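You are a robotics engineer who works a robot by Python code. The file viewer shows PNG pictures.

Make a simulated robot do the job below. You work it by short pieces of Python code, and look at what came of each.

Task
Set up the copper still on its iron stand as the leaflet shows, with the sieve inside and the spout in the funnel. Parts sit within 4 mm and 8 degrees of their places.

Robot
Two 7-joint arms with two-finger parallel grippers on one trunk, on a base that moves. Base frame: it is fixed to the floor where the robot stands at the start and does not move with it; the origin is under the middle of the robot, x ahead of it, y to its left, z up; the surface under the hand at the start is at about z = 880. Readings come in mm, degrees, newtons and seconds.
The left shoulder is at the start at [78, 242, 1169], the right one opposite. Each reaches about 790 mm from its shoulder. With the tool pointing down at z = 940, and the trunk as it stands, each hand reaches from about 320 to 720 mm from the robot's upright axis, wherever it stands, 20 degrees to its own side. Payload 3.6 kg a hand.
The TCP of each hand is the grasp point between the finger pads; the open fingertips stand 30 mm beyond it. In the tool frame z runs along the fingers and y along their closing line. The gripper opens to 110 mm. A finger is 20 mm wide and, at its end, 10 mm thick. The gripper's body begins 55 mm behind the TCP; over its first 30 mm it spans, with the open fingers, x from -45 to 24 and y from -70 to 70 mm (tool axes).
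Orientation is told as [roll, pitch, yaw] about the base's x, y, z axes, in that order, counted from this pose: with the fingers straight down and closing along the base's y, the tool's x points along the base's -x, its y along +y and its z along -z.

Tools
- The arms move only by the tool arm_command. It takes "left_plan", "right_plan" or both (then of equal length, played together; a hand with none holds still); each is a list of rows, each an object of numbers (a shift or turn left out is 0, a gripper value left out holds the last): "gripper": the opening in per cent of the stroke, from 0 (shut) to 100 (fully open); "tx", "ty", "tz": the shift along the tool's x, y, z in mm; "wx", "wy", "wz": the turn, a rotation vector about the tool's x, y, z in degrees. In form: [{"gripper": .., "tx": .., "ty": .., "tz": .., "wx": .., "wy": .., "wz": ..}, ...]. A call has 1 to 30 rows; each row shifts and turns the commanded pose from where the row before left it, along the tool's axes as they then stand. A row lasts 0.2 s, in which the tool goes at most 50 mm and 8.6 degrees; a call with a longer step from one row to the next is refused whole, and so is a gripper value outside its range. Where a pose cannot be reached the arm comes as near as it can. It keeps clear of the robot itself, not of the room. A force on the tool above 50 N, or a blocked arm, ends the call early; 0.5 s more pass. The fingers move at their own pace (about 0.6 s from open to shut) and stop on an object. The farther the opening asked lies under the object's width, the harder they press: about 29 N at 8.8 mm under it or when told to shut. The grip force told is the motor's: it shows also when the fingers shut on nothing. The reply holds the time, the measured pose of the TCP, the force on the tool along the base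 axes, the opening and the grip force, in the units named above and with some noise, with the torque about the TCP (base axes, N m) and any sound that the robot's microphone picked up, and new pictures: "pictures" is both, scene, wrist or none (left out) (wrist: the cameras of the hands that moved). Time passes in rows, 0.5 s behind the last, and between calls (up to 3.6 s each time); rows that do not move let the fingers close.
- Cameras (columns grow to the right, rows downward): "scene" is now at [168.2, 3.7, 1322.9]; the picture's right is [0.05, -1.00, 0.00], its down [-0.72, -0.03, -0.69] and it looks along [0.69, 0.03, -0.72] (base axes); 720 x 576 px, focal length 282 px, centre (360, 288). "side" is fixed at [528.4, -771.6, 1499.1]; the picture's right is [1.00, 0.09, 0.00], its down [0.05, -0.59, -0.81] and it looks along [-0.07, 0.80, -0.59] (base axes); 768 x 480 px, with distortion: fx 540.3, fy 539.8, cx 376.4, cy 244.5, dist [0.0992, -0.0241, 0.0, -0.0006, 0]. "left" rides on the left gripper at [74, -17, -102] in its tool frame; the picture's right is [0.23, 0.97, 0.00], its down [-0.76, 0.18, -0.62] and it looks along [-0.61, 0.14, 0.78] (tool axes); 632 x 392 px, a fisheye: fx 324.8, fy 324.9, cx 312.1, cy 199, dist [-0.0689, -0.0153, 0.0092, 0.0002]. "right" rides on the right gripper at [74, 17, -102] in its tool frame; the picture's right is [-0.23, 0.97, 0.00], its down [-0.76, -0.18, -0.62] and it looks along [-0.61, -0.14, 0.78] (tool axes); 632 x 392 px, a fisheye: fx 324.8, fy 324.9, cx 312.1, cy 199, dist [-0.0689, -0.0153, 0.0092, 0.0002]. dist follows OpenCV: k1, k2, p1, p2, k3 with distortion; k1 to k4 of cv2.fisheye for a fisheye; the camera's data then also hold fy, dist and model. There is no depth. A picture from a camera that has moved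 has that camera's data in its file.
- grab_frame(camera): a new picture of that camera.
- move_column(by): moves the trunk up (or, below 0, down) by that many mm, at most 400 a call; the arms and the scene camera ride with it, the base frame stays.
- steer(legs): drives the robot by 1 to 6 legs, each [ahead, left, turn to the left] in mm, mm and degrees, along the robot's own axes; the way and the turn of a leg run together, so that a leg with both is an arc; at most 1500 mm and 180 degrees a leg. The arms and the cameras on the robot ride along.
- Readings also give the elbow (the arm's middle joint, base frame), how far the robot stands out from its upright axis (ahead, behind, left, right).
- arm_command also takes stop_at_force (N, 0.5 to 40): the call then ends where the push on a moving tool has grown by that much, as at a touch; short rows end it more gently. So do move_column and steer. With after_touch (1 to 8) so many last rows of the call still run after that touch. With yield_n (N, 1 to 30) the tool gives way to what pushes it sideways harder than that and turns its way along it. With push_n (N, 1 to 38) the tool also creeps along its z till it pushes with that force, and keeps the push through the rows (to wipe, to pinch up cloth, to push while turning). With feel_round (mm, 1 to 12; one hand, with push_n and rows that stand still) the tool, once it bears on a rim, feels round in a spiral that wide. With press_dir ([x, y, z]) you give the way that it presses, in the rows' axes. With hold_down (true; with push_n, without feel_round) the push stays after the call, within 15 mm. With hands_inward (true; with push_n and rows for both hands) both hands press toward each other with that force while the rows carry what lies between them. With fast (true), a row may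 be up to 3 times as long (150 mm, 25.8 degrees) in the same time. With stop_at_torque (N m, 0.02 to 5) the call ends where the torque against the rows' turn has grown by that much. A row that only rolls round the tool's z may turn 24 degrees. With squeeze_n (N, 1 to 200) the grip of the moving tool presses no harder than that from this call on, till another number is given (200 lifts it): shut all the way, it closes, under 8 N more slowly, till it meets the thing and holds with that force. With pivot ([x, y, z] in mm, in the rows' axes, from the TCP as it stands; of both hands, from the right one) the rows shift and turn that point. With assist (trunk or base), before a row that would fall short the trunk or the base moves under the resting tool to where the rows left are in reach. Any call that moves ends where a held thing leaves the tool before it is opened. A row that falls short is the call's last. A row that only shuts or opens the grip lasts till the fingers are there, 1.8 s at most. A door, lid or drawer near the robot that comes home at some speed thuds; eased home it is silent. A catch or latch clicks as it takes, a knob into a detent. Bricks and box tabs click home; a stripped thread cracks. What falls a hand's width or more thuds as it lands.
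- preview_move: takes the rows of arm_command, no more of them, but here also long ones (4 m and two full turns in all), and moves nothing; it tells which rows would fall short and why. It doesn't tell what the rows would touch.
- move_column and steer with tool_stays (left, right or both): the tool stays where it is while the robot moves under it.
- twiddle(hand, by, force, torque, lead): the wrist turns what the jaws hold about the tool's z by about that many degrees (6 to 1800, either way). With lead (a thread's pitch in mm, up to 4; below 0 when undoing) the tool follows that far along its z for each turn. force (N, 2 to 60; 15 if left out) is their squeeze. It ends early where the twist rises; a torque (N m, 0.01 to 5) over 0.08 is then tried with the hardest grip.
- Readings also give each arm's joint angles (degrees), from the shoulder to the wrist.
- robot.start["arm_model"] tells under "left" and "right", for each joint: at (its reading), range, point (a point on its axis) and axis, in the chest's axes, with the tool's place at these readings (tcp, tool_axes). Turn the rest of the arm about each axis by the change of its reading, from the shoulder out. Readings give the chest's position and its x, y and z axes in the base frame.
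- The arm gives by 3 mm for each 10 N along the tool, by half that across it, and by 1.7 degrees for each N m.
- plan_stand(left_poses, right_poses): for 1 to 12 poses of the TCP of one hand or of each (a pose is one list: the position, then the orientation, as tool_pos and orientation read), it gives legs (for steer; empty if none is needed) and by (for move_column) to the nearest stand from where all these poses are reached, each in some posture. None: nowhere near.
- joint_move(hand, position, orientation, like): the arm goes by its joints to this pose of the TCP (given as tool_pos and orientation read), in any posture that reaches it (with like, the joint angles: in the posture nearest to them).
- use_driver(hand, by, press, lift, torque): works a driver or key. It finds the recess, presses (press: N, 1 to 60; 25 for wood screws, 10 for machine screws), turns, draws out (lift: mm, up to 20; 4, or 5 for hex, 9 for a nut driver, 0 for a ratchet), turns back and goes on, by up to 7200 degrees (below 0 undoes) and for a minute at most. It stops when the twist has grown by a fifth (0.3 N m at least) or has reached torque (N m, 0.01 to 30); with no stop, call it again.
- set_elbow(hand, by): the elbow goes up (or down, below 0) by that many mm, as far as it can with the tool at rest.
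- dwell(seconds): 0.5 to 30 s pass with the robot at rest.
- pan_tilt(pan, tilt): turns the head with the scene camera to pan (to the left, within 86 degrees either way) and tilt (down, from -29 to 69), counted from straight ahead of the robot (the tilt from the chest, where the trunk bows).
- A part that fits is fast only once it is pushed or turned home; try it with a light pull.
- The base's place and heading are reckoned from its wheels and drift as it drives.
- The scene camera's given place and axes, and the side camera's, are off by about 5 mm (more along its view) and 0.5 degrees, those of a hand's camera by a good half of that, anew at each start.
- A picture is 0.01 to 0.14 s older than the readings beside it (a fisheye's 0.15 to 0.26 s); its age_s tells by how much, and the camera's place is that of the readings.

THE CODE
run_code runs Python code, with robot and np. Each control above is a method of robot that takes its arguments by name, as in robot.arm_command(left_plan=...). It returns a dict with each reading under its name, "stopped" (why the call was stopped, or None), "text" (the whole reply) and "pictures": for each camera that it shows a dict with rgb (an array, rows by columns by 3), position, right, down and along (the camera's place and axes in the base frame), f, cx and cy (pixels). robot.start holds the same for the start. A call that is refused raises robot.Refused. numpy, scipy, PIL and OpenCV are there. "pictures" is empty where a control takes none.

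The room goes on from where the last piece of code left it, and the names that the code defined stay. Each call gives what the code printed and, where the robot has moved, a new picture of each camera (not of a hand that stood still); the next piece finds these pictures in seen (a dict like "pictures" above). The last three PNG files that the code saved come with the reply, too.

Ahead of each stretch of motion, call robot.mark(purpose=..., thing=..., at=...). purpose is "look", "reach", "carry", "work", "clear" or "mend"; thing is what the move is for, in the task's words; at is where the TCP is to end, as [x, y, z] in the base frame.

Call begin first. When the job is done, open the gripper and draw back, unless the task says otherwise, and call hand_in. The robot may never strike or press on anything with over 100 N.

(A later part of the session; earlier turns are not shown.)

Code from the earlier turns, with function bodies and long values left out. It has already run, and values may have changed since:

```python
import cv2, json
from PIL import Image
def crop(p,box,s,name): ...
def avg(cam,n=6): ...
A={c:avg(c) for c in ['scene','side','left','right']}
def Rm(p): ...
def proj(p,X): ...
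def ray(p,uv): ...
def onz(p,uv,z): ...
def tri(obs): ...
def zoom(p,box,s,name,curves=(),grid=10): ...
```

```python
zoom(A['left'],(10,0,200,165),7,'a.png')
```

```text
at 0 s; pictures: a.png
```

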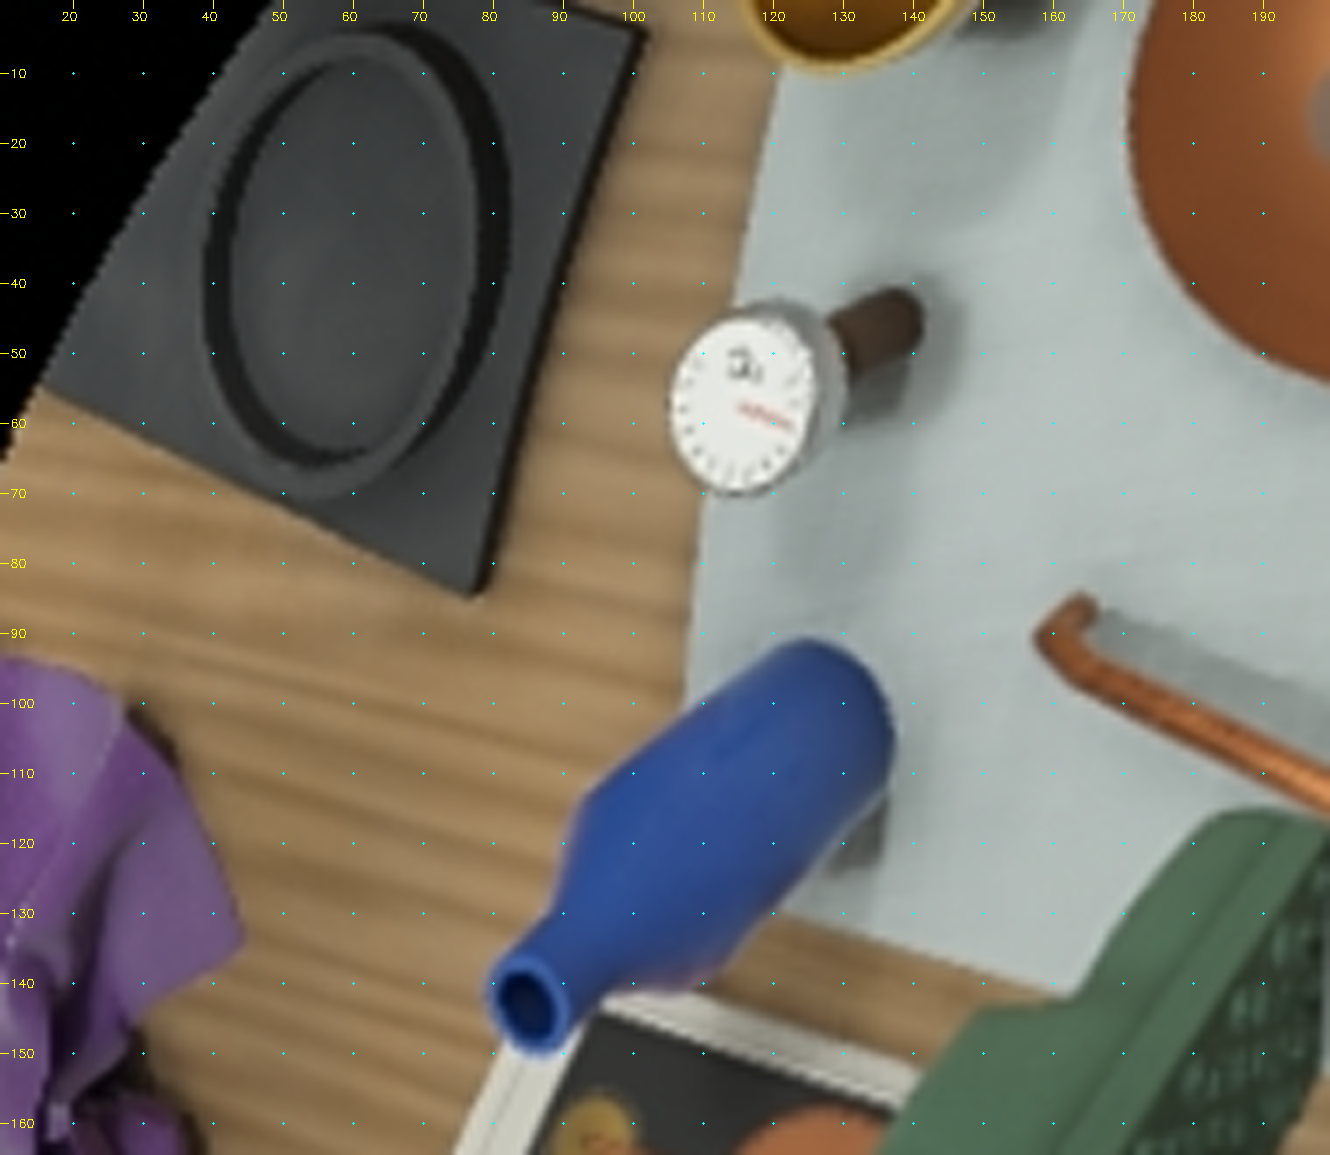

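```python
from scipy.optimize import least_squares
from scipy.spatial.transform import Rotation as Rot
def Z(x0,y0,s): return lambda a,b:np.array([x0+(a+.5)/s-.5,y0+(b+.5)/s-.5])
La,Lb,Rb,Rc=Z(140,0,4),Z(10,0,7),Z(380,25,5),Z(150,80,6)
Sa,Sb,Sc=Z(120,195,8),Z(245,205,7),Z(405,270,7)
Da,Db,Dc=Z(375,115,8),Z(335,190,7),Z(295,290,6)
pts={
'lid':dict(left=La(266,62),right=Rb(627,408),scene=Sb(454,701),side=Da(206,795)),
'sieve':dict(left=La(678,167),right=Rb(989,469),scene=Sa(937,731),side=Da(273,428)),
'sievebase':dict(right=Rb(862,368),scene=Sa(1028,935),side=Da(265,668)),
'matNL':dict(left=La(1305,216),right=Rb(1184,264),scene=Sa(72,1044)),
'matNR':dict(right=Rb(52,56),scene=Sb(994,1152),side=Db(41,592)),
'matFR':dict(right=Rb(28,975),scene=Sb(1096,359),side=Db(1241,777)),
'thermo':dict(left=Lb(742,405),right=Rb(257,688),scene=Sb(911,510),side=Db(663,372)),
'bottle':dict(left=Lb(528,1004),scene=Sb(989,116),side=Da(944,866)),
'spout':dict(left=Lb(1081,607),scene=Sb(733,503),side=Db(884,448)),
'stNL':dict(left=Lb(637,33),right=Rc(1242,138),scene=Sc(79,419),side=Dc(537,46)),
'stFL':dict(left=Lb(468,598),right=Rc(1143,685),scene=Sc(196,56),side=Dc(1047,205)),
'stNR':dict(right=Rc(54,80),scene=Sc(1223,769),side=Dc(34,797)),
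'stFR':dict(scene=Sc(1155,303),side=Dc(669,1066)),
}
for k,o in pts.items():
    X,e=tri([(A[c],uv) for c,uv in o.items()]); print(k,X,list(o),e)
def adj(p,d):
    q=dict(p); R=Rm(p); q['position']=p['position']+np.array(d[:3])@R
    R2=Rot.from_rotvec(np.radians(d[3:6])).as_matrix().T@R
    q['right'],q['down'],q['along']=R2; return q
cams=['scene','side','left','right']
sig={'scene':[4,4,7,.5,.5,.5],'side':[4,4,7,.5,.5,.5],'left':[2,2,3,.3,.3,.3],'right':[2,2,3,.3,.3,.3]}
X0=np.array([tri([(A[c],uv) for c,uv in o.items()])[0] for o in pts.values()])
names=list(pts)
def res(v):
    C={c:adj(A[c],v[6*i:6*i+6]) for i,c in enumerate(cams)}; X=v[24:].reshape(-1,3); r=[]
    for x,o in zip(X,pts.values()):
        for c,uv in o.items(): r+=list((proj(C[c],x)[0]-uv)/0.4)
    for i,c in enumerate(cams): r+=list(v[6*i:6*i+6]/sig[c])
    for g in (['matNL','matNR','matFR'],['stNL','stFL','stNR','stFR']):
        z=np.array([X[names.index(n),2] for n in g]); r+=list((z-z.mean())/0.2)
    return np.array(r)
s=least_squares(res,np.r_[np.zeros(24),X0.ravel()])
print(s.cost,len(s.fun)); print(s.x[:24].reshape(4,6))
for n,x in zip(names,s.x[24:].reshape(-1,3)): print(n,x)
D={c:s.x[6*i:6*i+6] for i,c in enumerate(cams)}
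C={c:adj(A[c],D[c]) for c in cams}
```

```text
lid [496.43 109.04 928.63] ['left', 'right', 'scene', 'side'] [array([ 2.8, -2.7]), array([0.6, 3.6]), array([ 1.1, -0.1]), array([-0.6,  0.4])]
sieve [506.05 235.93 962.3 ] ['left', 'right', 'scene', 'side'] [array([ 3.7, -2. ]), array([-0.5,  2.5]), array([ 1.4, -0.1]), array([-0.8, -0.1])]
sievebase [506.92 240.86 886.11] ['right', 'scene', 'side'] [array([0.2, 1.5]), array([-0.2,  0.8]), array([-0.5,  0.1])]
matNL [463.83 451.18 888.59] ['left', 'right', 'scene'] [array([ 3.2, -2.2]), array([-0.3,  2.2]), array([1.7, 0.2])]
matNR [396.63 -31.97 885.36] ['right', 'scene', 'side'] [array([2.4, 2.2]), array([0.8, 0.5]), array([-1.3,  0.6])]
matFR [694.73 -73.28 883.53] ['right', 'scene', 'side'] [array([1.6, 1.1]), array([0.7, 0.5]), array([-0.4,  0.6])]
thermo [553.31  -9.72 947.61] ['left', 'right', 'scene', 'side'] [array([ 1.3, -2.6]), array([2.9, 3.3]), array([1.5, 0.1]), array([-0.1,  1.2])]
bottle [ 652.39  -27.24 1009.62] ['left', 'scene', 'side'] [array([ 1.1, -1.2]), array([ 0.7, -0.6]), array([ 0.3, -0.4])]
spout [614.99  44.91 890.28] ['left', 'scene', 'side'] [array([ 1.7, -0.9]), array([ 1.2, -0.6]), array([ 0. , -0.3])]
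stNL [480.84 -89.71 887.21] ['left', 'right', 'scene', 'side'] [array([ 1.3, -2.4]), array([2.7, 2.8]), array([ 1.5, -0.5]), array([-0.5,  1.1])]
stFL [ 621.05 -138.95  887.75] ['left', 'right', 'scene', 'side'] [array([ 1.1, -1.8]), array([1.4, 1.7]), array([ 1.2, -0.2]), array([0.1, 0.4])]
stNR [ 390.05 -343.33  890.81] ['right', 'scene', 'side'] [array([1.9, 0.7]), array([1.7, 0.4]), array([-0.9,  0.2])]
stFR [ 531.67 -391.67  888.22] ['scene', 'side'] [array([0.2, 0.2]), array([ 0.3, -0.2])]
22.198237291193543 117
[[ 3.62  0.92  0.01  0.16  0.21 -0.01]
 [ 0.41  5.32 -4.15  0.22 -0.15 -0.29]
 [-0.06 -1.43 -4.27  0.1  -0.    0.11]
 [ 2.96  1.47  1.36 -0.3  -0.36  0.04]]
lid [495.24 105.41 930.75]
sieve [504.91 231.87 964.4 ]
sievebase [505.81 232.42 891.92]
matNL [465.43 448.94 887.44]
matNR [397.42 -35.46 887.4 ]
matFR [693.65 -77.41 887.4 ]
thermo [551.83 -13.26 949.46]
bottle [ 650.35  -31.38 1010.62]
spout [612.71  41.06 891.5 ]
stNL [479.75 -92.67 889.66]
stFL [ 620.02 -141.99  889.74]
stNR [ 391.42 -347.45  889.78]
stFR [ 531.71 -397.01  889.74]
at 0 s; pictures: none, as the robot has not moved
```

```python
def circ(c,n=72,a0=0,a1=360):
    t=np.radians(np.linspace(a0,a1,n,endpoint=False)); return np.c_[c[0]+c[3]*np.cos(t),c[1]+c[3]*np.sin(t),np.full(n,c[2])]
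def cdist(p,curve,uv):
    q=proj(p,curve); uv=np.atleast_2d(uv)
    i=np.argmin(((uv[:,None]-q[None])**2).sum(2),1); n=len(q)
    t=q[(i+1)%n]-q[(i-1)%n]; t/=np.linalg.norm(t,axis=1)[:,None]
    d=uv-q[i]; return d[:,0]*t[:,1]-d[:,1]*t[:,0]
def fitc(obs,z0,fixz=False,fixr=None):
    Q=np.vstack([onz(p,uv,z0) for p,uv in obs]); m=Q.mean(0); r=np.linalg.norm(Q-m,axis=1).mean()
    def f(c):
        e=np.concatenate([cdist(p,circ(c,720),uv) for p,uv in obs])
        if fixz: e=np.r_[e,(c[2]-z0)*20]
        if fixr: e=np.r_[e,(c[3]-fixr)*20]
        return e
    s=least_squares(f,[m[0],m[1],z0,r],loss='soft_l1',f_scale=.5,diff_step=1e-5); return s.x,np.sqrt(np.mean(s.fun**2))
def M(f,l): return np.array([f(*a) for a in l])
L,R_,S,Dd=C['left'],C['right'],C['scene'],C['side']
O={
'pot_in':([(L,M(La,[(733,785),(888,653),(1051,770),(890,903)])),(S,M(Sa,[(520,255),(660,319),(935,175),(800,105)])),(Dd,M(Da,[(728,190),(940,285),(1120,215),(890,120)]))],980),
'pot_out':([(L,M(La,[(722,785),(888,643),(1062,770),(890,911)])),(S,M(Sa,[(503,255),(660,333),(946,175)])),(Dd,M(Da,[(717,190),(1130,215)]))],980),
'col_in':([(L,M(La,[(934,365),(1100,197),(1290,370),(1110,546)])),(S,M(Sa,[(108,690),(270,782),(643,540),(500,460)])),(Dd,M(Da,[(190,180),(390,264),(573,188),(380,103)]))],980),
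'col_out':([(L,M(La,[(922,365),(1100,187),(1299,370),(1110,556)])),(S,M(Sa,[(89,690),(270,794),(657,535),(500,443)])),(Dd,M(Da,[(178,180),(585,188)]))],980),
'head_in':([(L,M(La,[(264,600),(620,610),(440,764),(430,452)])),(S,M(Sb,[(56,240),(190,322),(435,190),(280,108)])),(Dd,M(Da,[(645,500),(890,632),(1112,545),(850,415)]))],970),
'head_out':([(L,M(La,[(254,600),(630,610),(440,773)])),(S,M(Sb,[(43,240),(447,190),(280,92)])),(Dd,M(Da,[(630,505),(1124,545),(850,401)]))],970),
'lid':([(L,M(La,[(125,70),(290,225),(487,20),(165,172),(425,162)])),(R_,M(Rb,[(570,158),(733,345),(545,556)])),(S,M(Sb,[(237,820),(500,609),(695,765),(440,979)])),(Dd,M(Db,[(679,285),(480,408)]))],895),
'sieve':([(L,M(La,[(509,125),(680,283),(850,125)])),(R_,M(Rb,[(745,380),(860,209),(960,335),(840,509)])),(S,M(Sa,[(797,985),(1085,774),(1256,905),(970,1120)])),(Dd,M(Da,[(68,665),(465,678),(265,567)]))],890),
'funnel_out':([(R_,M(Rb,[(430,330),(208,345),(320,224)])),(S,M(Sb,[(715,778),(950,778),(832,684),(832,873)])),(Dd,M(Db,[(183,305),(403,305),(293,238),(293,368)])),(L,M(Lb,[(830,75)]))],945),
'ring_in':([(R_,M(Rc,[(628,405),(1108,415),(870,619),(865,205)])),(S,M(Sc,[(217,240),(370,123),(622,310),(470,428)])),(Dd,M(Dc,[(472,275),(680,125),(897,275),(690,427)])),(L,M(Lb,[(203,270),(320,468),(476,240)]))],900),
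'ring_out':([(R_,M(Rc,[(865,183),(593,410),(1142,415)])),(S,M(Sc,[(193,240),(475,449)])),(Dd,M(Dc,[(690,451),(444,280),(926,280)]))],900),
'sring_in':([(R_,M(Rc,[(112,365),(200,283),(319,395)])),(S,M(Sc,[(922,408),(990,362),(1149,485),(1080,531)])),(Dd,M(Dc,[(294,755),(420,646),(542,750),(415,857)]))],900),
'sring_out':([(R_,M(Rc,[(200,265),(335,395)])),(S,M(Sc,[(901,410),(1085,549)])),(Dd,M(Dc,[(415,877),(273,760),(568,750)]))],900),
'thermo':([(L,M(Lb,[(668,405),(738,496),(818,395),(750,314)])),(S,M(Sb,[(840,510),(981,510),(911,460),(911,563)])),(Dd,M(Db,[(586,372),(741,374),(660,325),(665,420)]))],950),
'neck':([(L,M(Lb,[(487,998),(569,1010),(520,953),(537,1054)])),(S,M(Sb,[(950,116),(1029,118),(990,91)])),(Dd,M(Da,[(887,866),(1002,870),(943,835)]))],1010),
'neck_in':([(L,M(Lb,[(498,998),(558,1010),(522,969),(535,1039)])),(S,M(Sb,[(963,116),(1016,117),(990,101),(990,131)])),(Dd,M(Da,[(906,866),(982,868),(943,846),(945,886)]))],1010),
'knob':([(L,M(La,[(228,65),(303,60),(265,100)])),(R_,M(Rb,[(593,412),(663,410),(627,455),(628,370)])),(S,M(Sb,[(405,700),(502,698),(454,663),(454,737)]))],930),
'sknob':([(L,M(La,[(647,167),(709,167),(678,197)])),(S,M(Sa,[(897,738),(978,724),(943,702),(932,760)])),(Dd,M(Da,[(240,428),(307,428)]))],964),
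}
F={}
for k,(o,z) in O.items():
    F[k],e=fitc(o,z); print(k,F[k],round(e,2))
```

```text
pot_in [676.59 341.82 984.04  51.8 ] 0.37
pot_out [676.81 342.42 982.87  55.4 ] 0.25
col_in [528.78 364.91 973.29  54.49] 0.34
col_out [528.89 364.78 973.89  57.84] 0.23
head_in [656.5  190.49 967.62  56.41] 0.27
head_out [655.97 190.34 969.11  59.8 ] 0.29
lid [495.49 105.07 897.31  62.2 ] 0.56
sieve [504.95 231.69 892.1   53.92] 0.19
funnel_out [458.     5.6  952.88  28.28] 0.3
ring_in [ 525.18 -187.23  901.86   53.98] 0.44
ring_out [ 525.49 -187.72  903.75   61.32] 0.26
sring_in [ 474.34 -334.73  899.92   26.73] 0.29
sring_out [ 474.6  -335.07  900.96   32.03] 0.11
thermo [551.96 -12.38 950.41  18.99] 0.3
neck [ 650.28  -31.44 1010.94   11.22] 0.16
neck_in [ 650.32  -31.46 1010.7     7.64] 0.13
knob [495.54 105.37 931.65  12.38] 0.24
sknob [505.16 231.9  963.67   8.45] 0.22
at 0 s; pictures: none, as the robot has not moved
```

```python
zoom(C['side'],(450,122,525,182),16,'a.png',grid=5)
zoom(C['scene'],(178,202,255,275),15,'b.png',grid=5)
zoom(C['right'],(555,146,622,230),14,'c.png',grid=5)
```

```text
at 0 s; pictures: a.png, b.png, c.png
```

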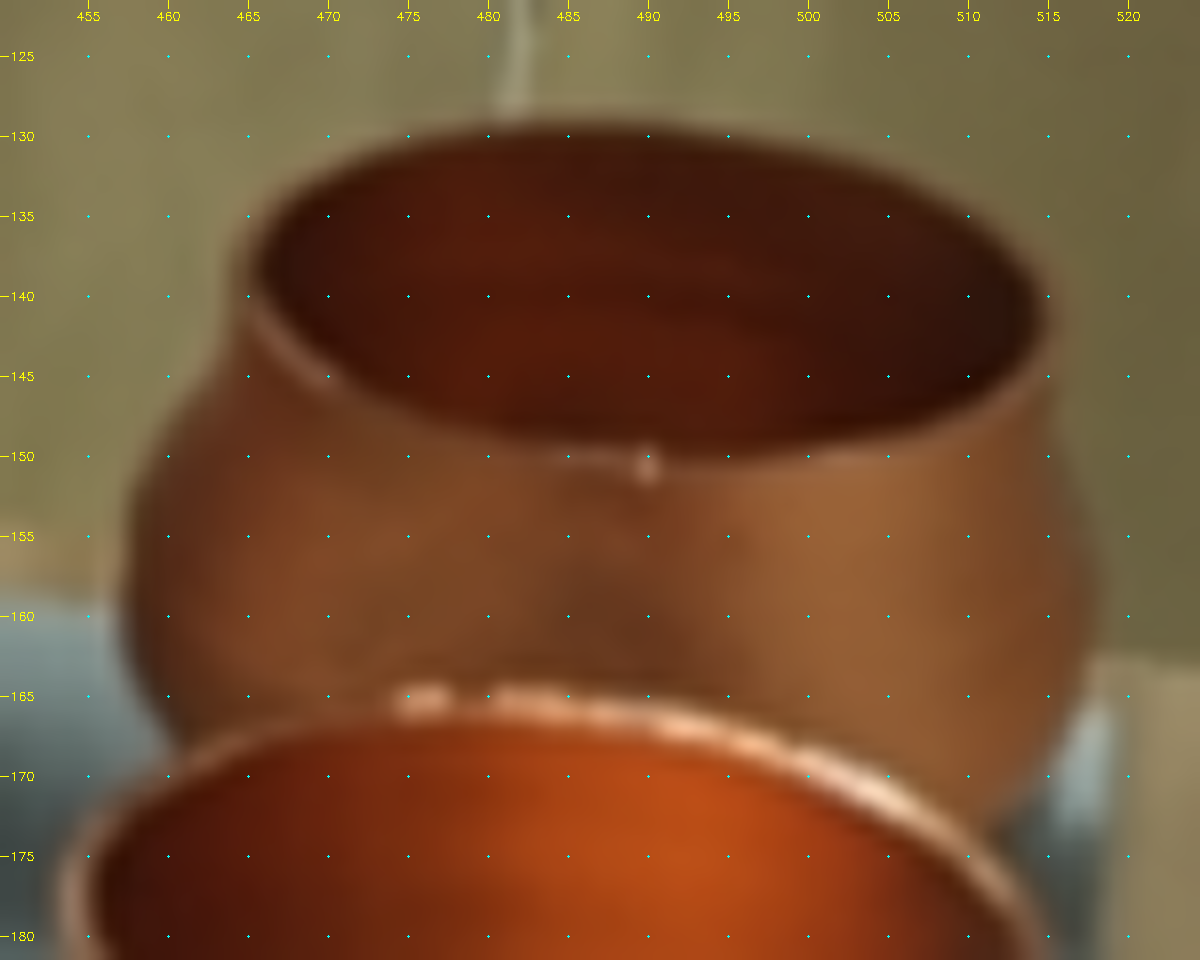

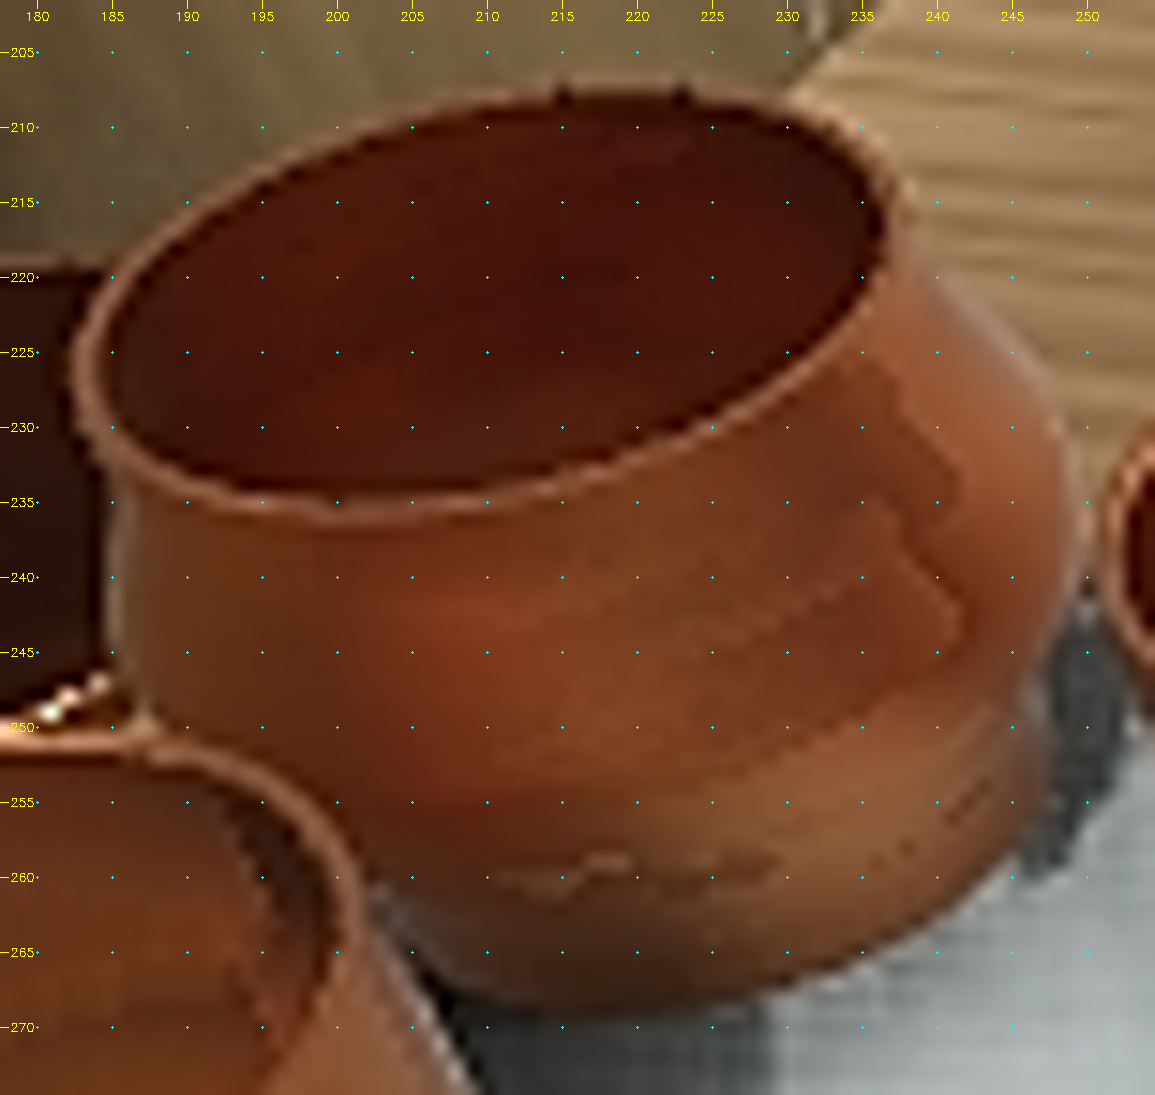

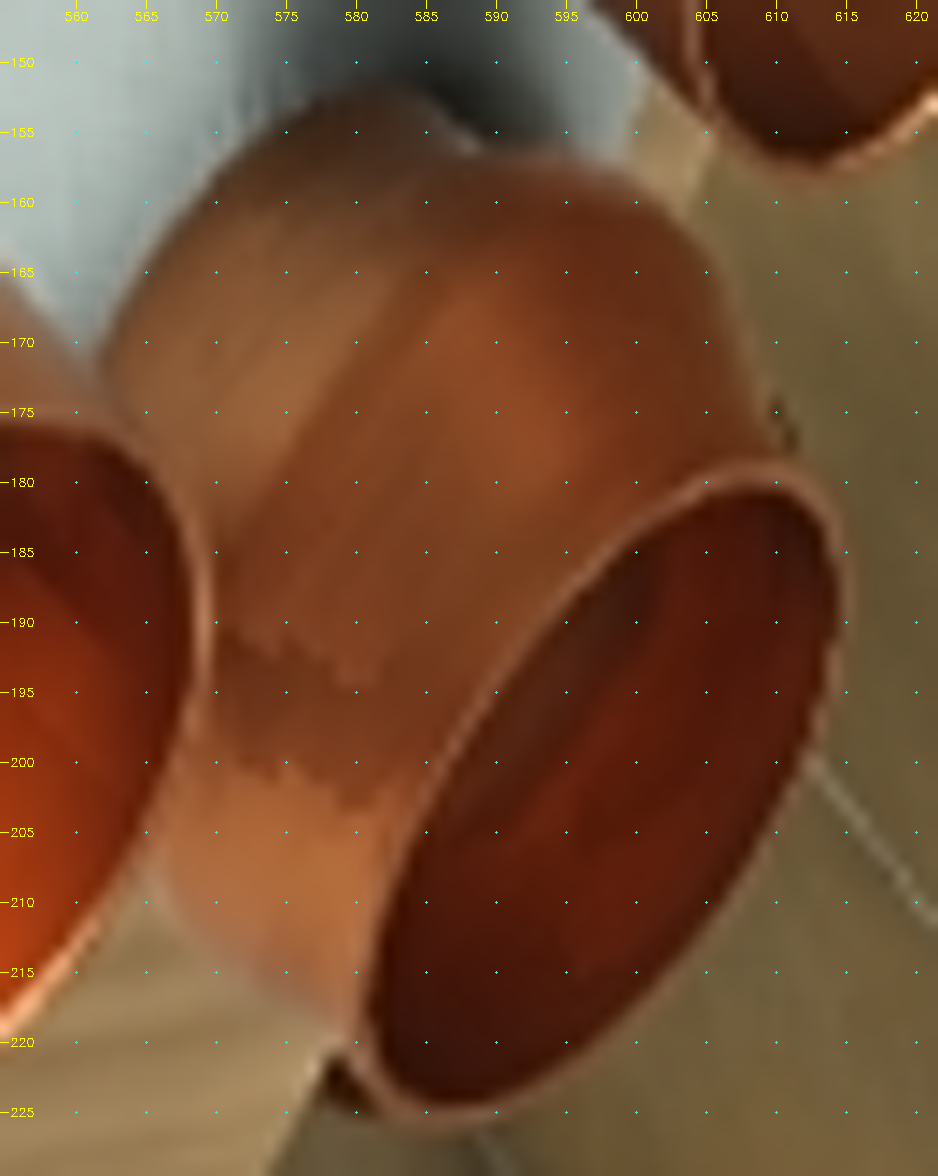

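```python
def prof(p,uv,c,zs):
    out=[]
    uv=np.array(uv); t=np.linspace(0,len(uv)-1,200); uv=np.c_[np.interp(t,range(len(uv)),uv[:,0]),np.interp(t,range(len(uv)),uv[:,1])]
    for z in zs:
        Q=onz(p,uv,z); d=np.hypot(Q[:,0]-c[0],Q[:,1]-c[1]); i=d.argmin(); out.append(d[i] if 0<i<199 else np.nan)
    return np.array(out)
zs=np.arange(984,884,-4.)
c=[676.7,342.1]
e1,e2,e3=Z(450,122,16),Z(178,202,15),Z(555,146,14)
cols=[prof(Dd,M(e1,[(245,215),(228,270),(224,340),(205,385),(165,430),(130,500),(118,600),(130,670),(175,750)]),c,zs),
prof(Dd,M(e1,[(1045,260),(1062,320),(1054,400),(1062,440),(1085,495),(1104,580),(1100,640),(1075,725),(1030,785)]),c,zs),
prof(S,M(e2,[(880,145),(905,200),(925,260),(980,315),(1045,380),(1080,450),(1090,520),(1065,610),(1032,680),(1048,750),(1040,820),(990,885),(900,945),(750,1000),(600,1018),(480,1000)]),c,zs),
prof(R_,M(e3,[(100,360),(150,255),(230,160),(320,98),(385,85),(420,102),(490,152),(560,153),(640,183),(700,240),(735,320),(765,420),(800,465),(835,520)]),c,zs),
prof(L,M(La,[(722,810),(700,760),(686,700),(695,645),(735,590),(775,548),(820,522),(880,513),(940,527),(990,560),(1040,608),(1066,670),(1066,740)]),c,zs)]
print(np.c_[zs,np.array(cols).T])
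print('bottle'); zs=np.arange(1012,884,-6.)
c=[650.3,-31.4]
print(np.c_[zs,prof(Dd,M(Db,[(1064,212),(1056,232),(1046,310),(1010,345),(976,385),(949,630),(965,665),(1010,692),(1060,700)]),c,zs),prof(Dd,M(Db,[(1150,215),(1158,240),(1144,318),(1170,365),(1186,412),(1144,650),(1120,685),(1060,700),(1010,692)]),c,zs)])
print('funnel'); zs=np.arange(954,884,-4.)
c=[458,5.6]
print(np.c_[zs,prof(Dd,M(Db,[(200,270),(183,305),(184,345),(205,385),(234,425),(250,448),(295,461),(330,452)]),c,zs),prof(Dd,M(Db,[(390,272),(403,305),(402,345),(380,385),(352,425),(335,450),(295,461),(250,448)]),c,zs),prof(Dd,M(Db,[(234,430),(234,505),(255,529),(295,537),(335,527)]),c,zs)])
print('thermo'); zs=np.arange(952,884,-4.)
c=[551.9,-12.8]
print(np.c_[zs,prof(Dd,M(Db,[(595,350),(586,372),(584,410),(610,442),(660,455),(710,442),(738,410),(741,374)]),c,zs),prof(Dd,M(Db,[(635,456),(621,470),(615,570),(630,584),(650,588),(684,575)]),c,zs)])
print('col'); zs=np.arange(910,884,-2.)
print(np.c_[zs,prof(Dd,M(Da,[(168,380),(168,420),(200,470),(260,503),(370,513),(470,505),(550,470),(575,420)]),[528.8,364.8],zs),prof(Dd,M(Da,[(290,517),(380,529),(470,520)]),[528.8,364.8],zs),prof(S,M(Sa,[(250,930),(320,993),(440,1014),(580,985),(700,910),(765,830),(779,770)]),[528.8,364.8],zs),
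 prof(S,M(Sb,[(92,415),(130,480),(265,518),(390,488),(465,415),(473,370)]),[656.2,190.4],zs),prof(Dd,M(Db,[(806,100),(820,170),(900,225),(1030,247),(1060,247)]),[656.2,190.4],zs),prof(Dd,M(Db,[(960,253),(1020,261),(1050,261)]),[656.2,190.4],zs)])
print(tri([(S,Sb(443,356)),(Dd,Db(981,157))]), tri([(S,Sb(696,436)),(Dd,Db(897,360)),(L,Lb(1085,676))]), tri([(S,Sb(733,467)),(Dd,Db(887,405)),(L,Lb(1050,640))]))
```

```text
[[984.    55.96  54.99  56.2   55.92    nan]
 [980.    56.28  55.53  56.35  56.39    nan]
 [976.    56.09  55.8   56.29  56.68    nan]
 [972.    55.93  56.18  56.24  56.81    nan]
 [968.    56.57  57.4   56.77  57.02  58.65]
 [964.    57.67  58.77  57.98  57.93  59.62]
 [960.    58.89  60.72  59.69  59.61  60.59]
 [956.    61.01  62.87  61.4   61.46  61.55]
 [952.    63.56  64.55  63.11  63.33  62.52]
 [948.    65.26  65.99  64.83  65.22  63.49]
 [944.    66.52  67.06  66.54  66.53  64.25]
 [940.    66.58  67.44  67.79  67.71  64.77]
 [936.    66.63  67.06  68.27  67.45  65.29]
 [932.    66.27  66.68  67.69  66.57  64.9 ]
 [928.    65.28  65.1   65.67  65.04  64.05]
 [924.    62.93    nan  63.63  63.17  62.92]
 [920.    60.56    nan  60.98  60.58  61.62]
 [916.      nan    nan  58.33  57.99  60.21]
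 [912.      nan    nan  55.71  55.64  58.69]
 [908.      nan    nan  53.49  53.88  57.16]
 [904.      nan    nan  51.81  52.75  55.64]
 [900.      nan    nan  50.73  52.01  54.11]
 [896.      nan    nan  50.15  51.34  52.58]
 [892.      nan    nan  49.76  50.67  51.06]
 [888.      nan    nan  49.36  47.1   49.32]]
bottle
[[1012.     10.52   10.81]
 [1006.     11.16   11.71]
 [1000.     11.06   11.65]
 [ 994.     10.96   11.59]
 [ 988.     10.88   11.63]
 [ 982.     12.88   14.48]
 [ 976.     16.34   17.95]
 [ 970.     19.71   21.1 ]
 [ 964.     22.61   23.58]
 [ 958.     24.48   24.58]
 [ 952.     24.37   24.56]
 [ 946.     24.26   24.55]
 [ 940.     24.15   24.54]
 [ 934.     24.04   24.53]
 [ 928.     23.92   24.52]
 [ 922.     23.8    24.51]
 [ 916.     23.68   24.5 ]
 [ 910.     23.56   24.49]
 [ 904.     23.45   24.48]
 [ 898.     23.34   24.47]
 [ 892.     23.24   23.98]
 [ 886.     19.62   19.59]]
funnel
[[954.    26.05  26.73    nan]
 [950.    27.65  27.91    nan]
 [946.    27.68  27.91    nan]
 [942.    27.28  27.39    nan]
 [938.    25.7   25.77    nan]
 [934.    24.13  24.15    nan]
 [930.    22.15  22.21    nan]
 [926.    20.04  20.19    nan]
 [922.    17.93  18.17    nan]
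 [918.    15.84  16.16    nan]
 [914.    13.48  13.48    nan]
 [910.     8.7    8.7   15.11]
 [906.     3.92   3.92  15.13]
 [902.     0.89   0.9   15.16]
 [898.     6.03   6.01  15.18]
 [894.    11.29  11.29  15.21]
 [890.    16.57  16.58  14.63]
 [886.    21.86  21.87  10.36]]
thermo
[[952.    18.04    nan]
 [948.    18.92    nan]
 [944.    18.94    nan]
 [940.    16.83    nan]
 [936.    12.97    nan]
 [932.     8.33    nan]
 [928.     3.57    nan]
 [924.     1.56    nan]
 [920.     6.89   7.57]
 [916.    12.23   8.86]
 [912.    17.58   8.84]
 [908.    22.93   8.82]
 [904.    28.28   8.8 ]
 [900.    33.63   8.77]
 [896.    38.98   8.75]
 [892.    44.33   8.74]
 [888.    49.68   6.18]]
col
[[910.      nan  84.23  58.89  61.83  62.98    nan]
 [908.    58.65  80.68  58.69  61.52  62.47    nan]
 [906.    58.6   77.14  58.49  61.22  61.96    nan]
 [904.    58.56  73.59  58.29  60.92  61.45    nan]
 [902.    58.51  70.05  58.09  60.43  60.94    nan]
 [900.    57.56  66.5   57.15  59.58  60.14    nan]
 [898.    54.76  62.96  55.99  57.94  57.08    nan]
 [896.    51.25  59.41  54.75  56.3   54.03    nan]
 [894.    47.74  55.87  52.85  54.66  50.97  59.42]
 [892.    44.23  52.32  50.86  53.02  47.91  56.46]
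 [890.    40.72  48.78  48.73  51.38  44.86  53.48]
 [888.    37.21  45.23  46.6   49.7   41.8   50.44]
 [886.    33.7   41.69  44.46  47.51  38.74  47.4 ]]
(array([639.54, 133.3 , 926.03]), [array([-0.1, -0.1]), array([-0.1,  0.1])]) (array([616.77,  52.21, 914.28]), [array([0.2, 0.6]), array([ 1.1, -0.7]), array([-0.1, -0.8])]) (array([613.33,  40.74, 906.52]), [array([0.2, 0.1]), array([ 0.5, -0.3]), array([ 0.2, -0.6])])
at 0 s; pictures: none, as the robot has not moved
```

```python
R0=np.diag([-1.,1,-1])
def ori2R(o): return Rot.from_euler('xyz',o,degrees=True).as_matrix()@R0
def R2ori(R): return Rot.from_matrix(R@R0.T).as_euler('xyz',degrees=True)
def torows(p0,R,poses,grips=None):
    rows=[]; p=np.array(p0,float)
    for i,(q,Rq) in enumerate(poses):
        t=R.T@(np.array(q)-p); w=np.degrees(Rot.from_matrix(R.T@Rq).as_rotvec())
        r=dict(zip(['tx','ty','tz','wx','wy','wz'],[round(float(x),3) for x in np.r_[t,w]]))
        if grips is not None and grips[i] is not None: r['gripper']=round(float(grips[i]),2)
        rows.append(r); p=np.array(q,float); R=Rq
    return rows
def prev(hand,wps,dx=0,st=None):
    st=st or robot.grab_frame(camera='side')
    if hand+'_tool_pos' not in st: st=robot.start
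    rows=torows(st[hand+'_tool_pos'],ori2R(st[hand+'_orientation']),[([w[0]-dx,w[1],w[2]],ori2R([0,0,w[3]])) for w in wps])
    return robot.preview_move(**{hand+'_plan':rows})['text']
print(robot.grab_frame(camera='side')['text'])
def pin(c,r,psi,z): return [c[0]-r*np.sin(np.radians(psi)),c[1]+r*np.cos(np.radians(psi)),z,psi]
POT,COL,HEAD,RING,SR=[676.7,342.1],[528.8,364.8],[656.2,190.4],[525.3,-187.4],[474.5,-334.9]
for dx in (0,80):
  for psi in (0,25,50):
    w=[pin(POT,54,psi,1060),pin(POT,54,psi,1000),pin(POT,54,psi,1115),pin(RING,54,psi,1100),pin(RING,54,psi,1000),pin(COL,56,psi,1060),pin(COL,56,psi,975),pin(RING,56,psi,1110),pin(RING,56,psi,1060),pin(HEAD,58,psi,975),pin(HEAD,58,psi,1100),pin(RING,58,psi,1185),pin(RING,0,psi,1250)]
    print(dx,psi,prev('left',w,dx))
  print(dx,prev('right',[[400,-400,1170,0],[650,-31,1130,0],[650,-31,990,0],[650,-31,1100,0],[650,-250,1050,0],[474,-335,1040,0],[474,-335,990,0],[474,-335,1130,0],[458,6,1130,0],[458,6,970,0],[552,-13,965,0],[525,-187,1260,0]],dx))
```

```text
taken
0 0 left hand would fall short: row 1, 2, 3, 4, 8, 12, 13 (row 1: the arm is stretched; short by 34.0 mm and 0.0 degrees; no clear posture reaches the last pose from here; it does with the base 0.0 mm ahead and -200.0 to the left and the trunk moved by 150.0; with assist the robot looks for a place from which the rows are in reach)
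0 25 left hand would fall short: row 3, 12, 13 (row 3: the arm is stretched; short by 29.0 mm and 0.0 degrees; no clear posture reaches the last pose from here; it does with the base 0.0 mm ahead and -200.0 to the left and the trunk moved by 150.0; with assist the robot looks for a place from which the rows are in reach)
0 50 left hand would fall short: row 4, 5, 8, 9, 12, 13 (row 4: the arm would meet the other arm; short by 12.0 mm and 0.0 degrees; no clear posture reaches the last pose from here; it does with the base 0.0 mm ahead and -200.0 to the left and the trunk moved by 150.0; with assist the robot looks for a place from which the rows are in reach)
0 right hand would fall short: row 1, 2, 3, 4, 5, 6, 8, 12 (row 1: joint 7 at its end (1 is at the shoulder); short by 91.0 mm and 1.0 degrees; the last pose is in reach with the trunk moved by -50.0 mm; with assist the robot looks for a place from which the rows are in reach)
80 0 left hand would fall short: row 4, 5, 6, 8, 9, 10, 12, 13 (row 4: the arm would meet the other arm; short by 66.0 mm and 0.0 degrees; no clear posture reaches the last pose from here; it does with the base 0.0 mm ahead and -100.0 to the left and the trunk moved by 150.0; with assist the robot looks for a place from which the rows are in reach)
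80 25 left hand would fall short: row 4, 5, 6, 8, 9, 10, 12, 13 (row 4: the arm would meet the other arm; short by 91.0 mm and 0.0 degrees; no clear posture reaches the last pose from here; it does with the base 0.0 mm ahead and -100.0 to the left and the trunk moved by 150.0; with assist the robot looks for a place from which the rows are in reach)
80 50 left hand would fall short: row 4, 5, 6, 8, 9, 10, 12, 13 (row 4: the arm would meet the other arm; short by 114.0 mm and 0.0 degrees; no clear posture reaches the last pose from here; it does with the base 0.0 mm ahead and -100.0 to the left and the trunk moved by 150.0; with assist the robot looks for a place from which the rows are in reach)
80 right hand would fall short: row 1, 2 (row 1: joint 1, 7 at its end (1 is at the shoulder); short by 83.0 mm and 0.0 degrees; another posture of the arm reaches the last pose; with assist the robot looks for a place from which the rows are in reach)
at 0 s; pictures: scene, side
```

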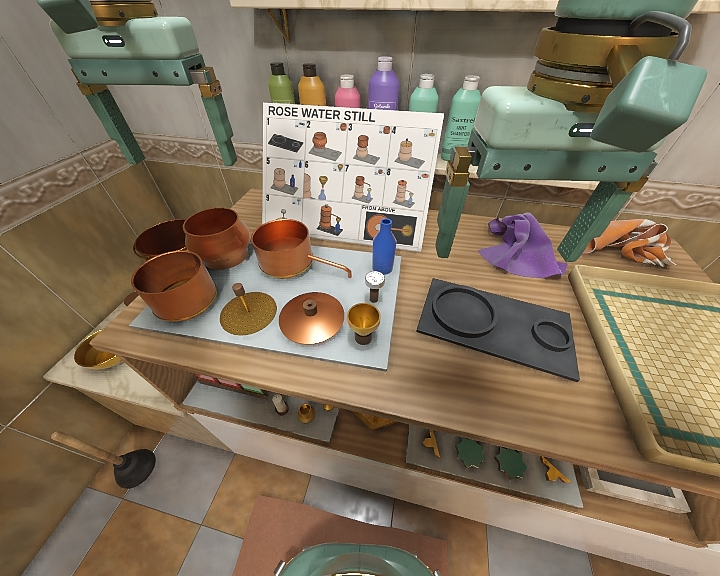

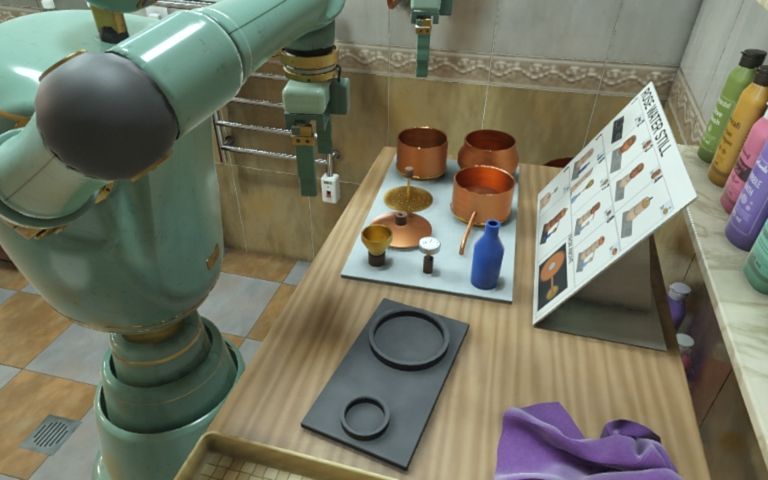

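```python
AM=robot.start['arm_model']
def fk(hand,q,ch=None,ax=None):
    m=AM[hand]; R=np.eye(3); t=np.zeros(3); P_=[]
    for i in range(7):
        p=np.array(m['point'][i]); P_.append(R@p+t)
        Ri=Rot.from_rotvec(np.array(m['axis'][i])*np.radians(q[i]-m['at'][i])).as_matrix()
        t=t+R@(p-Ri@p); R=R@Ri
    ch=np.array(robot.start['chest position']) if ch is None else np.array(ch); Ax=np.array(robot.start['chest axes'] if ax is None else ax).T
    return ch+Ax@(R@np.array(m['tcp'])+t), Ax@R@np.array(m['tool_axes']).T, np.array(P_)@Ax.T+ch
def ik(hand,p,R,q0,ch=None,ax=None):
    rg=np.array(AM[hand]['range'])
    def f(q):
        a,b,_=fk(hand,q,ch,ax); mar=np.minimum(q-rg[:,0],rg[:,1]-q)
        return np.r_[a-p,np.degrees(Rot.from_matrix(b.T@R).as_rotvec())*4,(q-q0)*0.02,np.maximum(0,15-mar)*0.05]
    s=least_squares(f,np.clip(q0,rg[:,0]+.1,rg[:,1]-.1),bounds=(rg[:,0],rg[:,1]),max_nfev=40); return s.x,np.linalg.norm(s.fun[:6])
def sim(hand,wps,d=(0,0,0)):
    q=np.array(robot.start[hand+'_joint angles']); ch=np.array(robot.start['chest position'])+d
    last=np.r_[np.array(robot.start[hand+'_tool_pos'])+d,0]
    for w in wps:
        w=np.array(w,float)
        for a in (.34,.67,1):
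            x=last+(w-last)*a; q,e=ik(hand,x[:3],ori2R([0,0,x[3]]),q,ch)
        last=w; print(np.round(w),np.round(q),round(e,1),np.round(fk(hand,q,ch)[2][3]))
for psi in (0,30):
    w=[pin(POT,54,psi,1060),pin(POT,54,psi,1000),pin(POT,54,psi,1115),pin(RING,54,psi,1100),pin(RING,54,psi,1000),pin(COL,56,psi,1060),pin(COL,56,psi,975),pin(RING,56,psi,1060),pin(HEAD,58,psi,975),pin(RING,58,psi,1185),pin(RING,0,psi,1250)]
    sim('left',w,(85,0,0))
sim('right',[[400,-400,1150,-45],[650,-31,1130,0],[650,-31,990,0],[650,-250,1050,0],[474,-335,990,-30],[474,-335,1130,-30],[458,6,1130,0],[458,6,970,0],[552,-13,965,0],[525,-187,1260,-20]],(85,0,0))
print(onz(S,[[93,344],[360,408],[600,482],[270,203],[262,243],[421,252]],880))
print(tri([(S,(263,102.5)),(Dd,(651.5,81))]),tri([(S,(443.5,113)),(Dd,(697,196))]),tri([(S,(421,251.5)),(Dd,(533,324))]))
```

```text
[ 677.  396. 1060.    0.] [ 110.   46.  -93.   62.  136. -121.   57.] 0.0 [ 395.  447. 1210.]
[ 677.  396. 1000.    0.] [ 103.   48.  -92.   65.  128. -112.   53.] 0.0 [ 393.  453. 1182.]
[ 677.  396. 1115.    0.] [ 116.   44.  -95.   57.  143. -129.   60.] 0.0 [ 398.  436. 1238.]
[ 525. -133. 1100.    0.] [ 122.  -13.  -96.   66.  150. -108.  112.] 0.0 [ 437.  142. 1281.]
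[ 525. -133. 1000.    0.] [ 110.  -12.  -99.   71.  134. -100.  113.] 0.0 [ 457.  146. 1218.]
[ 529.  421. 1060.    0.] [ 118.   75.  -98.  104.  140. -123.   72.] 0.0 [ 267.  535. 1200.]
[529. 421. 975.   0.] [ 107.   76. -100.  106.  125. -106.   63.] 0.0 [ 264.  537. 1177.]
[ 525. -131. 1060.    0.] [ 118.  -12.  -97.   69.  143. -104.  113.] 0.0 [ 447.  147. 1258.]
[656. 248. 975.   0.] [ 104.   39.  -97.   81.  126. -104.   74.] 0.0 [ 421.  417. 1183.]
[ 525. -129. 1185.    0.] [ 127.  -15.  -87.   55.  160. -127.  119.] 0.0 [ 421.  132. 1306.]
[ 525. -187. 1250.    0.] [ 134.  -23.  -85.   40.  164. -129.  115.] 33.1 [ 387.   92. 1329.]
[ 650.  389. 1060.   30.] [ 116.   51. -102.   74.  138. -115.   90.] 0.0 [ 372.  467. 1225.]
[ 650.  389. 1000.   30.] [ 109.   53. -102.   76.  130. -106.   86.] 0.0 [ 372.  472. 1198.]
[ 650.  389. 1115.   30.] [ 123.   49. -104.   69.  146. -123.   92.] 0.0 [ 373.  457. 1252.]
[ 498. -141. 1100.   30.] [ 126.  -13.  -98.   71.  151. -104.  144.] 0.0 [ 430.  141. 1296.]
[ 498. -141. 1000.   30.] [ 112.  -13. -100.   76.  135.  -97.  146.] 0.0 [ 453.  142. 1230.]
[ 501.  413. 1060.   30.] [ 123.   79. -101.  111.  142. -124.  106.] 0.0 [ 246.  541. 1198.]
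[501. 413. 975.  30.] [ 112.   80. -105.  113.  124. -106.   96.] 0.0 [ 243.  544. 1179.]
[ 497. -139. 1060.   30.] [ 120.  -13.  -98.   74.  144. -101.  146.] 0.0 [ 443.  145. 1269.]
[627. 241. 975.  30.] [ 106.   42. -101.   90.  126. -101.  108.] 0.0 [ 411.  431. 1192.]
[ 496. -137. 1185.   30.] [ 129.  -14.  -87.   62.  160. -123.  152.] 0.0 [ 417.  135. 1316.]
[ 525. -187. 1250.   30.] [ 134.  -23.  -85.   40.  164. -129.  145.] 33.1 [ 387.   92. 1329.]
[ 400. -400. 1150.  -45.] [ 157.   86. -113.  124. -135.  158. -161.] 0.0 [ 196. -552. 1201.]
[ 650.  -31. 1130.    0.] [ 122.    5. -100.   58. -107.  117. -167.] 0.0 [ 454. -241. 1282.]
[650. -31. 990.   0.] [ 107.    8. -101.   67. -110.  101. -153.] 0.0 [ 473. -259. 1206.]
[ 650. -250. 1050.    0.] [ 123.   37. -114.   81. -101.  101. -172.] 0.0 [ 410. -410. 1262.]
[ 474. -335.  990.  -30.] [ 127.   74. -118.  126. -117.  102. -132.] 0.0 [ 267. -535. 1206.]
[ 474. -335. 1130.  -30.] [ 145.   69. -113.  118. -111.  125. -146.] 0.0 [ 265. -525. 1256.]
[ 458.    6. 1130.    0.] [ 128.   13.  -92.  104.  -95.  106. -123.] 0.0 [ 434. -283. 1318.]
[458.   6. 970.   0.] [ 111.   11. -103.  112. -110.   91. -109.] 0.0 [ 468. -276. 1226.]
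[552. -13. 965.   0.] [ 110.   12. -106.   94. -107.   90. -128.] 0.0 [ 469. -282. 1220.]
[ 525. -187. 1260.  -20.] [ 149.   35. -107.   91.  -96.  129. -152.] 0.0 [ 345. -399. 1369.]
[[ 427.24  495.89  880.  ]
 [ 334.17    5.98  880.  ]
 [ 252.6  -312.59  880.  ]
 [ 934.95  305.78  880.  ]
 [ 737.56  273.99  880.  ]
 [ 719.84 -128.57  880.  ]]
(array([ 938.97,  263.62, 1142.85]), [array([-0.2, -0.5]), array([-0.2,  0.6])]) (array([ 870.34, -151.34, 1143.17]), [array([0., 0.]), array([ 0., -0.])]) (array([ 720.58, -127.51,  882.93]), [array([-0.3, -0.6]), array([-0.7,  0.8])])
at 0 s; pictures: none, as the robot has not moved
```

```python
robot.mark(purpose='reach',thing='copper pot of the still',at=[600,239,1203])
ST=robot.steer(legs=[[80,0,0]])
print(ST['text'])
A1={c:avg(c) for c in cams}
```

```text
time_s: 1.8
left_tool_pos: [599.4, 237.1, 1204.6]
left_orientation: [0.0, 0.0, 0.0]
left_wrist_force: [0.0, -0.5, 0.0]
left_moment: [0.04, -0.03, 0.01]
left_grip_width: 110.2
left_finger_force: 0.1
left_joint angles: [132.9, 37.5, -100.6, 80.2, 162.9, -131.9, 91.6]
left_elbow: [381.6, 410.0, 1312.4]
right_tool_pos: [468.2, -132.2, 1176.1]
right_orientation: [-0.1, -0.1, 0.0]
right_wrist_force: [0.5, 0.0, 1.1]
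right_moment: [-0.01, 0.0, 0.0]
right_grip_width: 109.9
right_finger_force: 0.0
right_joint angles: [136.9, 36.1, -96.4, 111.8, -94.1, 115.0, -143.0]
right_elbow: [372.5, -404.0, 1329.1]
trunk travel left (down, up): [-285.0, 478.0]
robot x, y, heading: [76.2, -0.0, -0.2]
stands out: [572.0, 298.0, 480.0, 465.0]
chest position: [136.9, 0.2, 1172.7]
chest axes: [[0.987, -0.0009, -0.161], [0.0009, 1.0, 0.0], [0.161, -0.0001, 0.987]]
head pan, tilt: [2.6, 46.4]
at 2 s; pictures: scene, right, left, side
```

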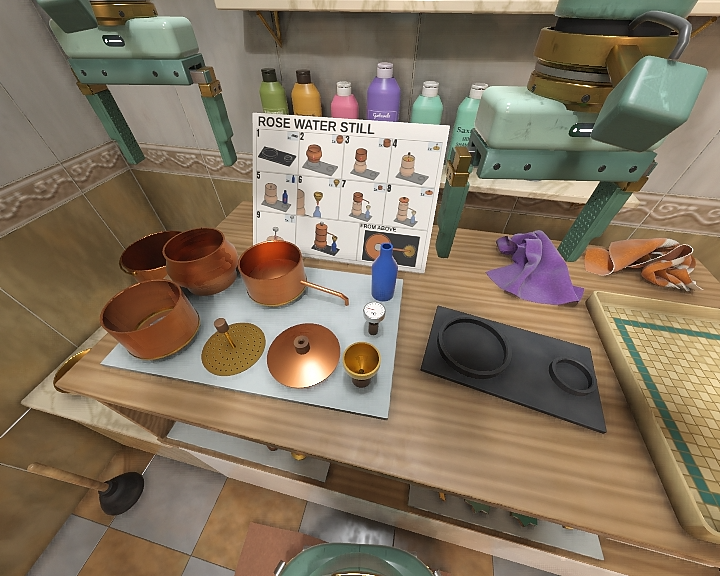

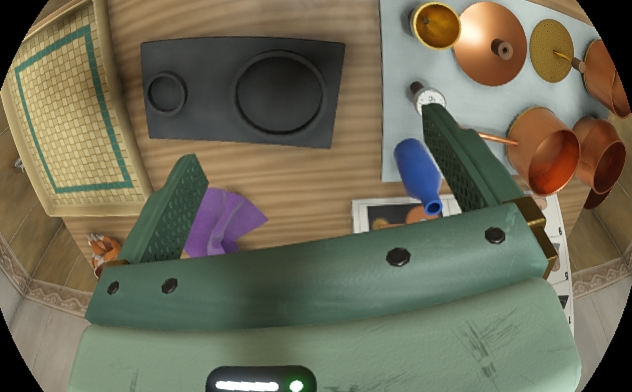

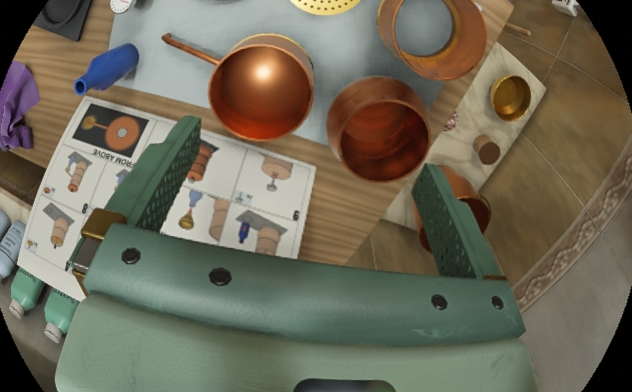

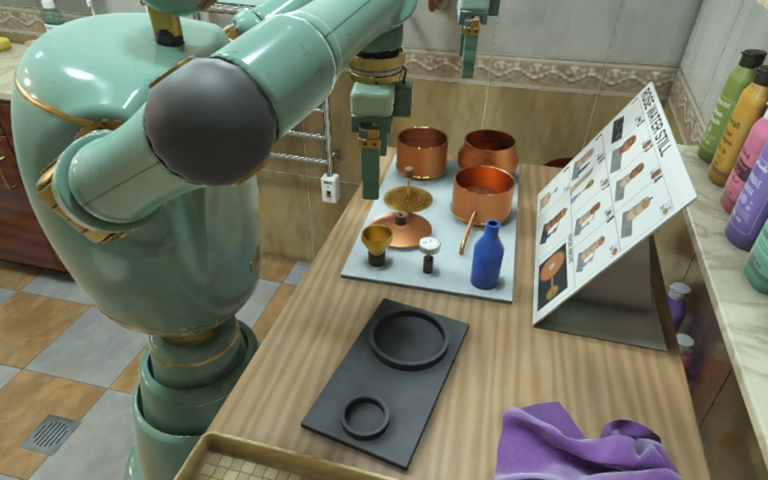

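```python
for i in range(3):
    g=robot.grab_frame(camera='left'); print(list(g.keys()),g['pictures']['left']['position'],g['pictures']['left']['along']*100)
for c in cams: print(c,A[c]['position'],A1[c]['position'])
C1={c:adj(A1[c],D[c]) for c in cams}
cs=[circ(F[k],40) for k in ['pot_in','col_in','head_in','lid','sieve','funnel_out','ring_in','sring_in']]+[circ(F[k],12) for k in ['thermo','neck','knob','sknob']]
zoom(C1['left'],(60,0,500,200),3,'a.png',cs,grid=0)
zoom(C1['right'],(130,0,630,230),3,'b.png',cs,grid=0)
zoom(C1['scene'],(245,105,455,280),6,'c.png',[],grid=0)
```

```text
['stopped', 'text', 'taken', 'pictures'] [ 524.9  220.6 1306.6] [ 60.56  14.23 -78.29]
['stopped', 'text', 'taken', 'pictures'] [ 524.9  220.6 1306.6] [ 60.56  14.23 -78.29]
['stopped', 'text', 'taken', 'pictures'] [ 524.9  220.6 1306.6] [ 60.56  14.23 -78.29]
scene [ 168.2    3.7 1322.9] [ 246.3    3.1 1323.1]
side [ 528.4 -771.6 1499.1] [ 528.4 -771.6 1499.1]
left [ 448.1  222.  1305.5] [ 524.9  220.6 1306.6]
right [ 315.2 -114.  1278.6] [ 394.2 -116.3 1278.6]
at 2 s; pictures: a.png, b.png, c.png
```

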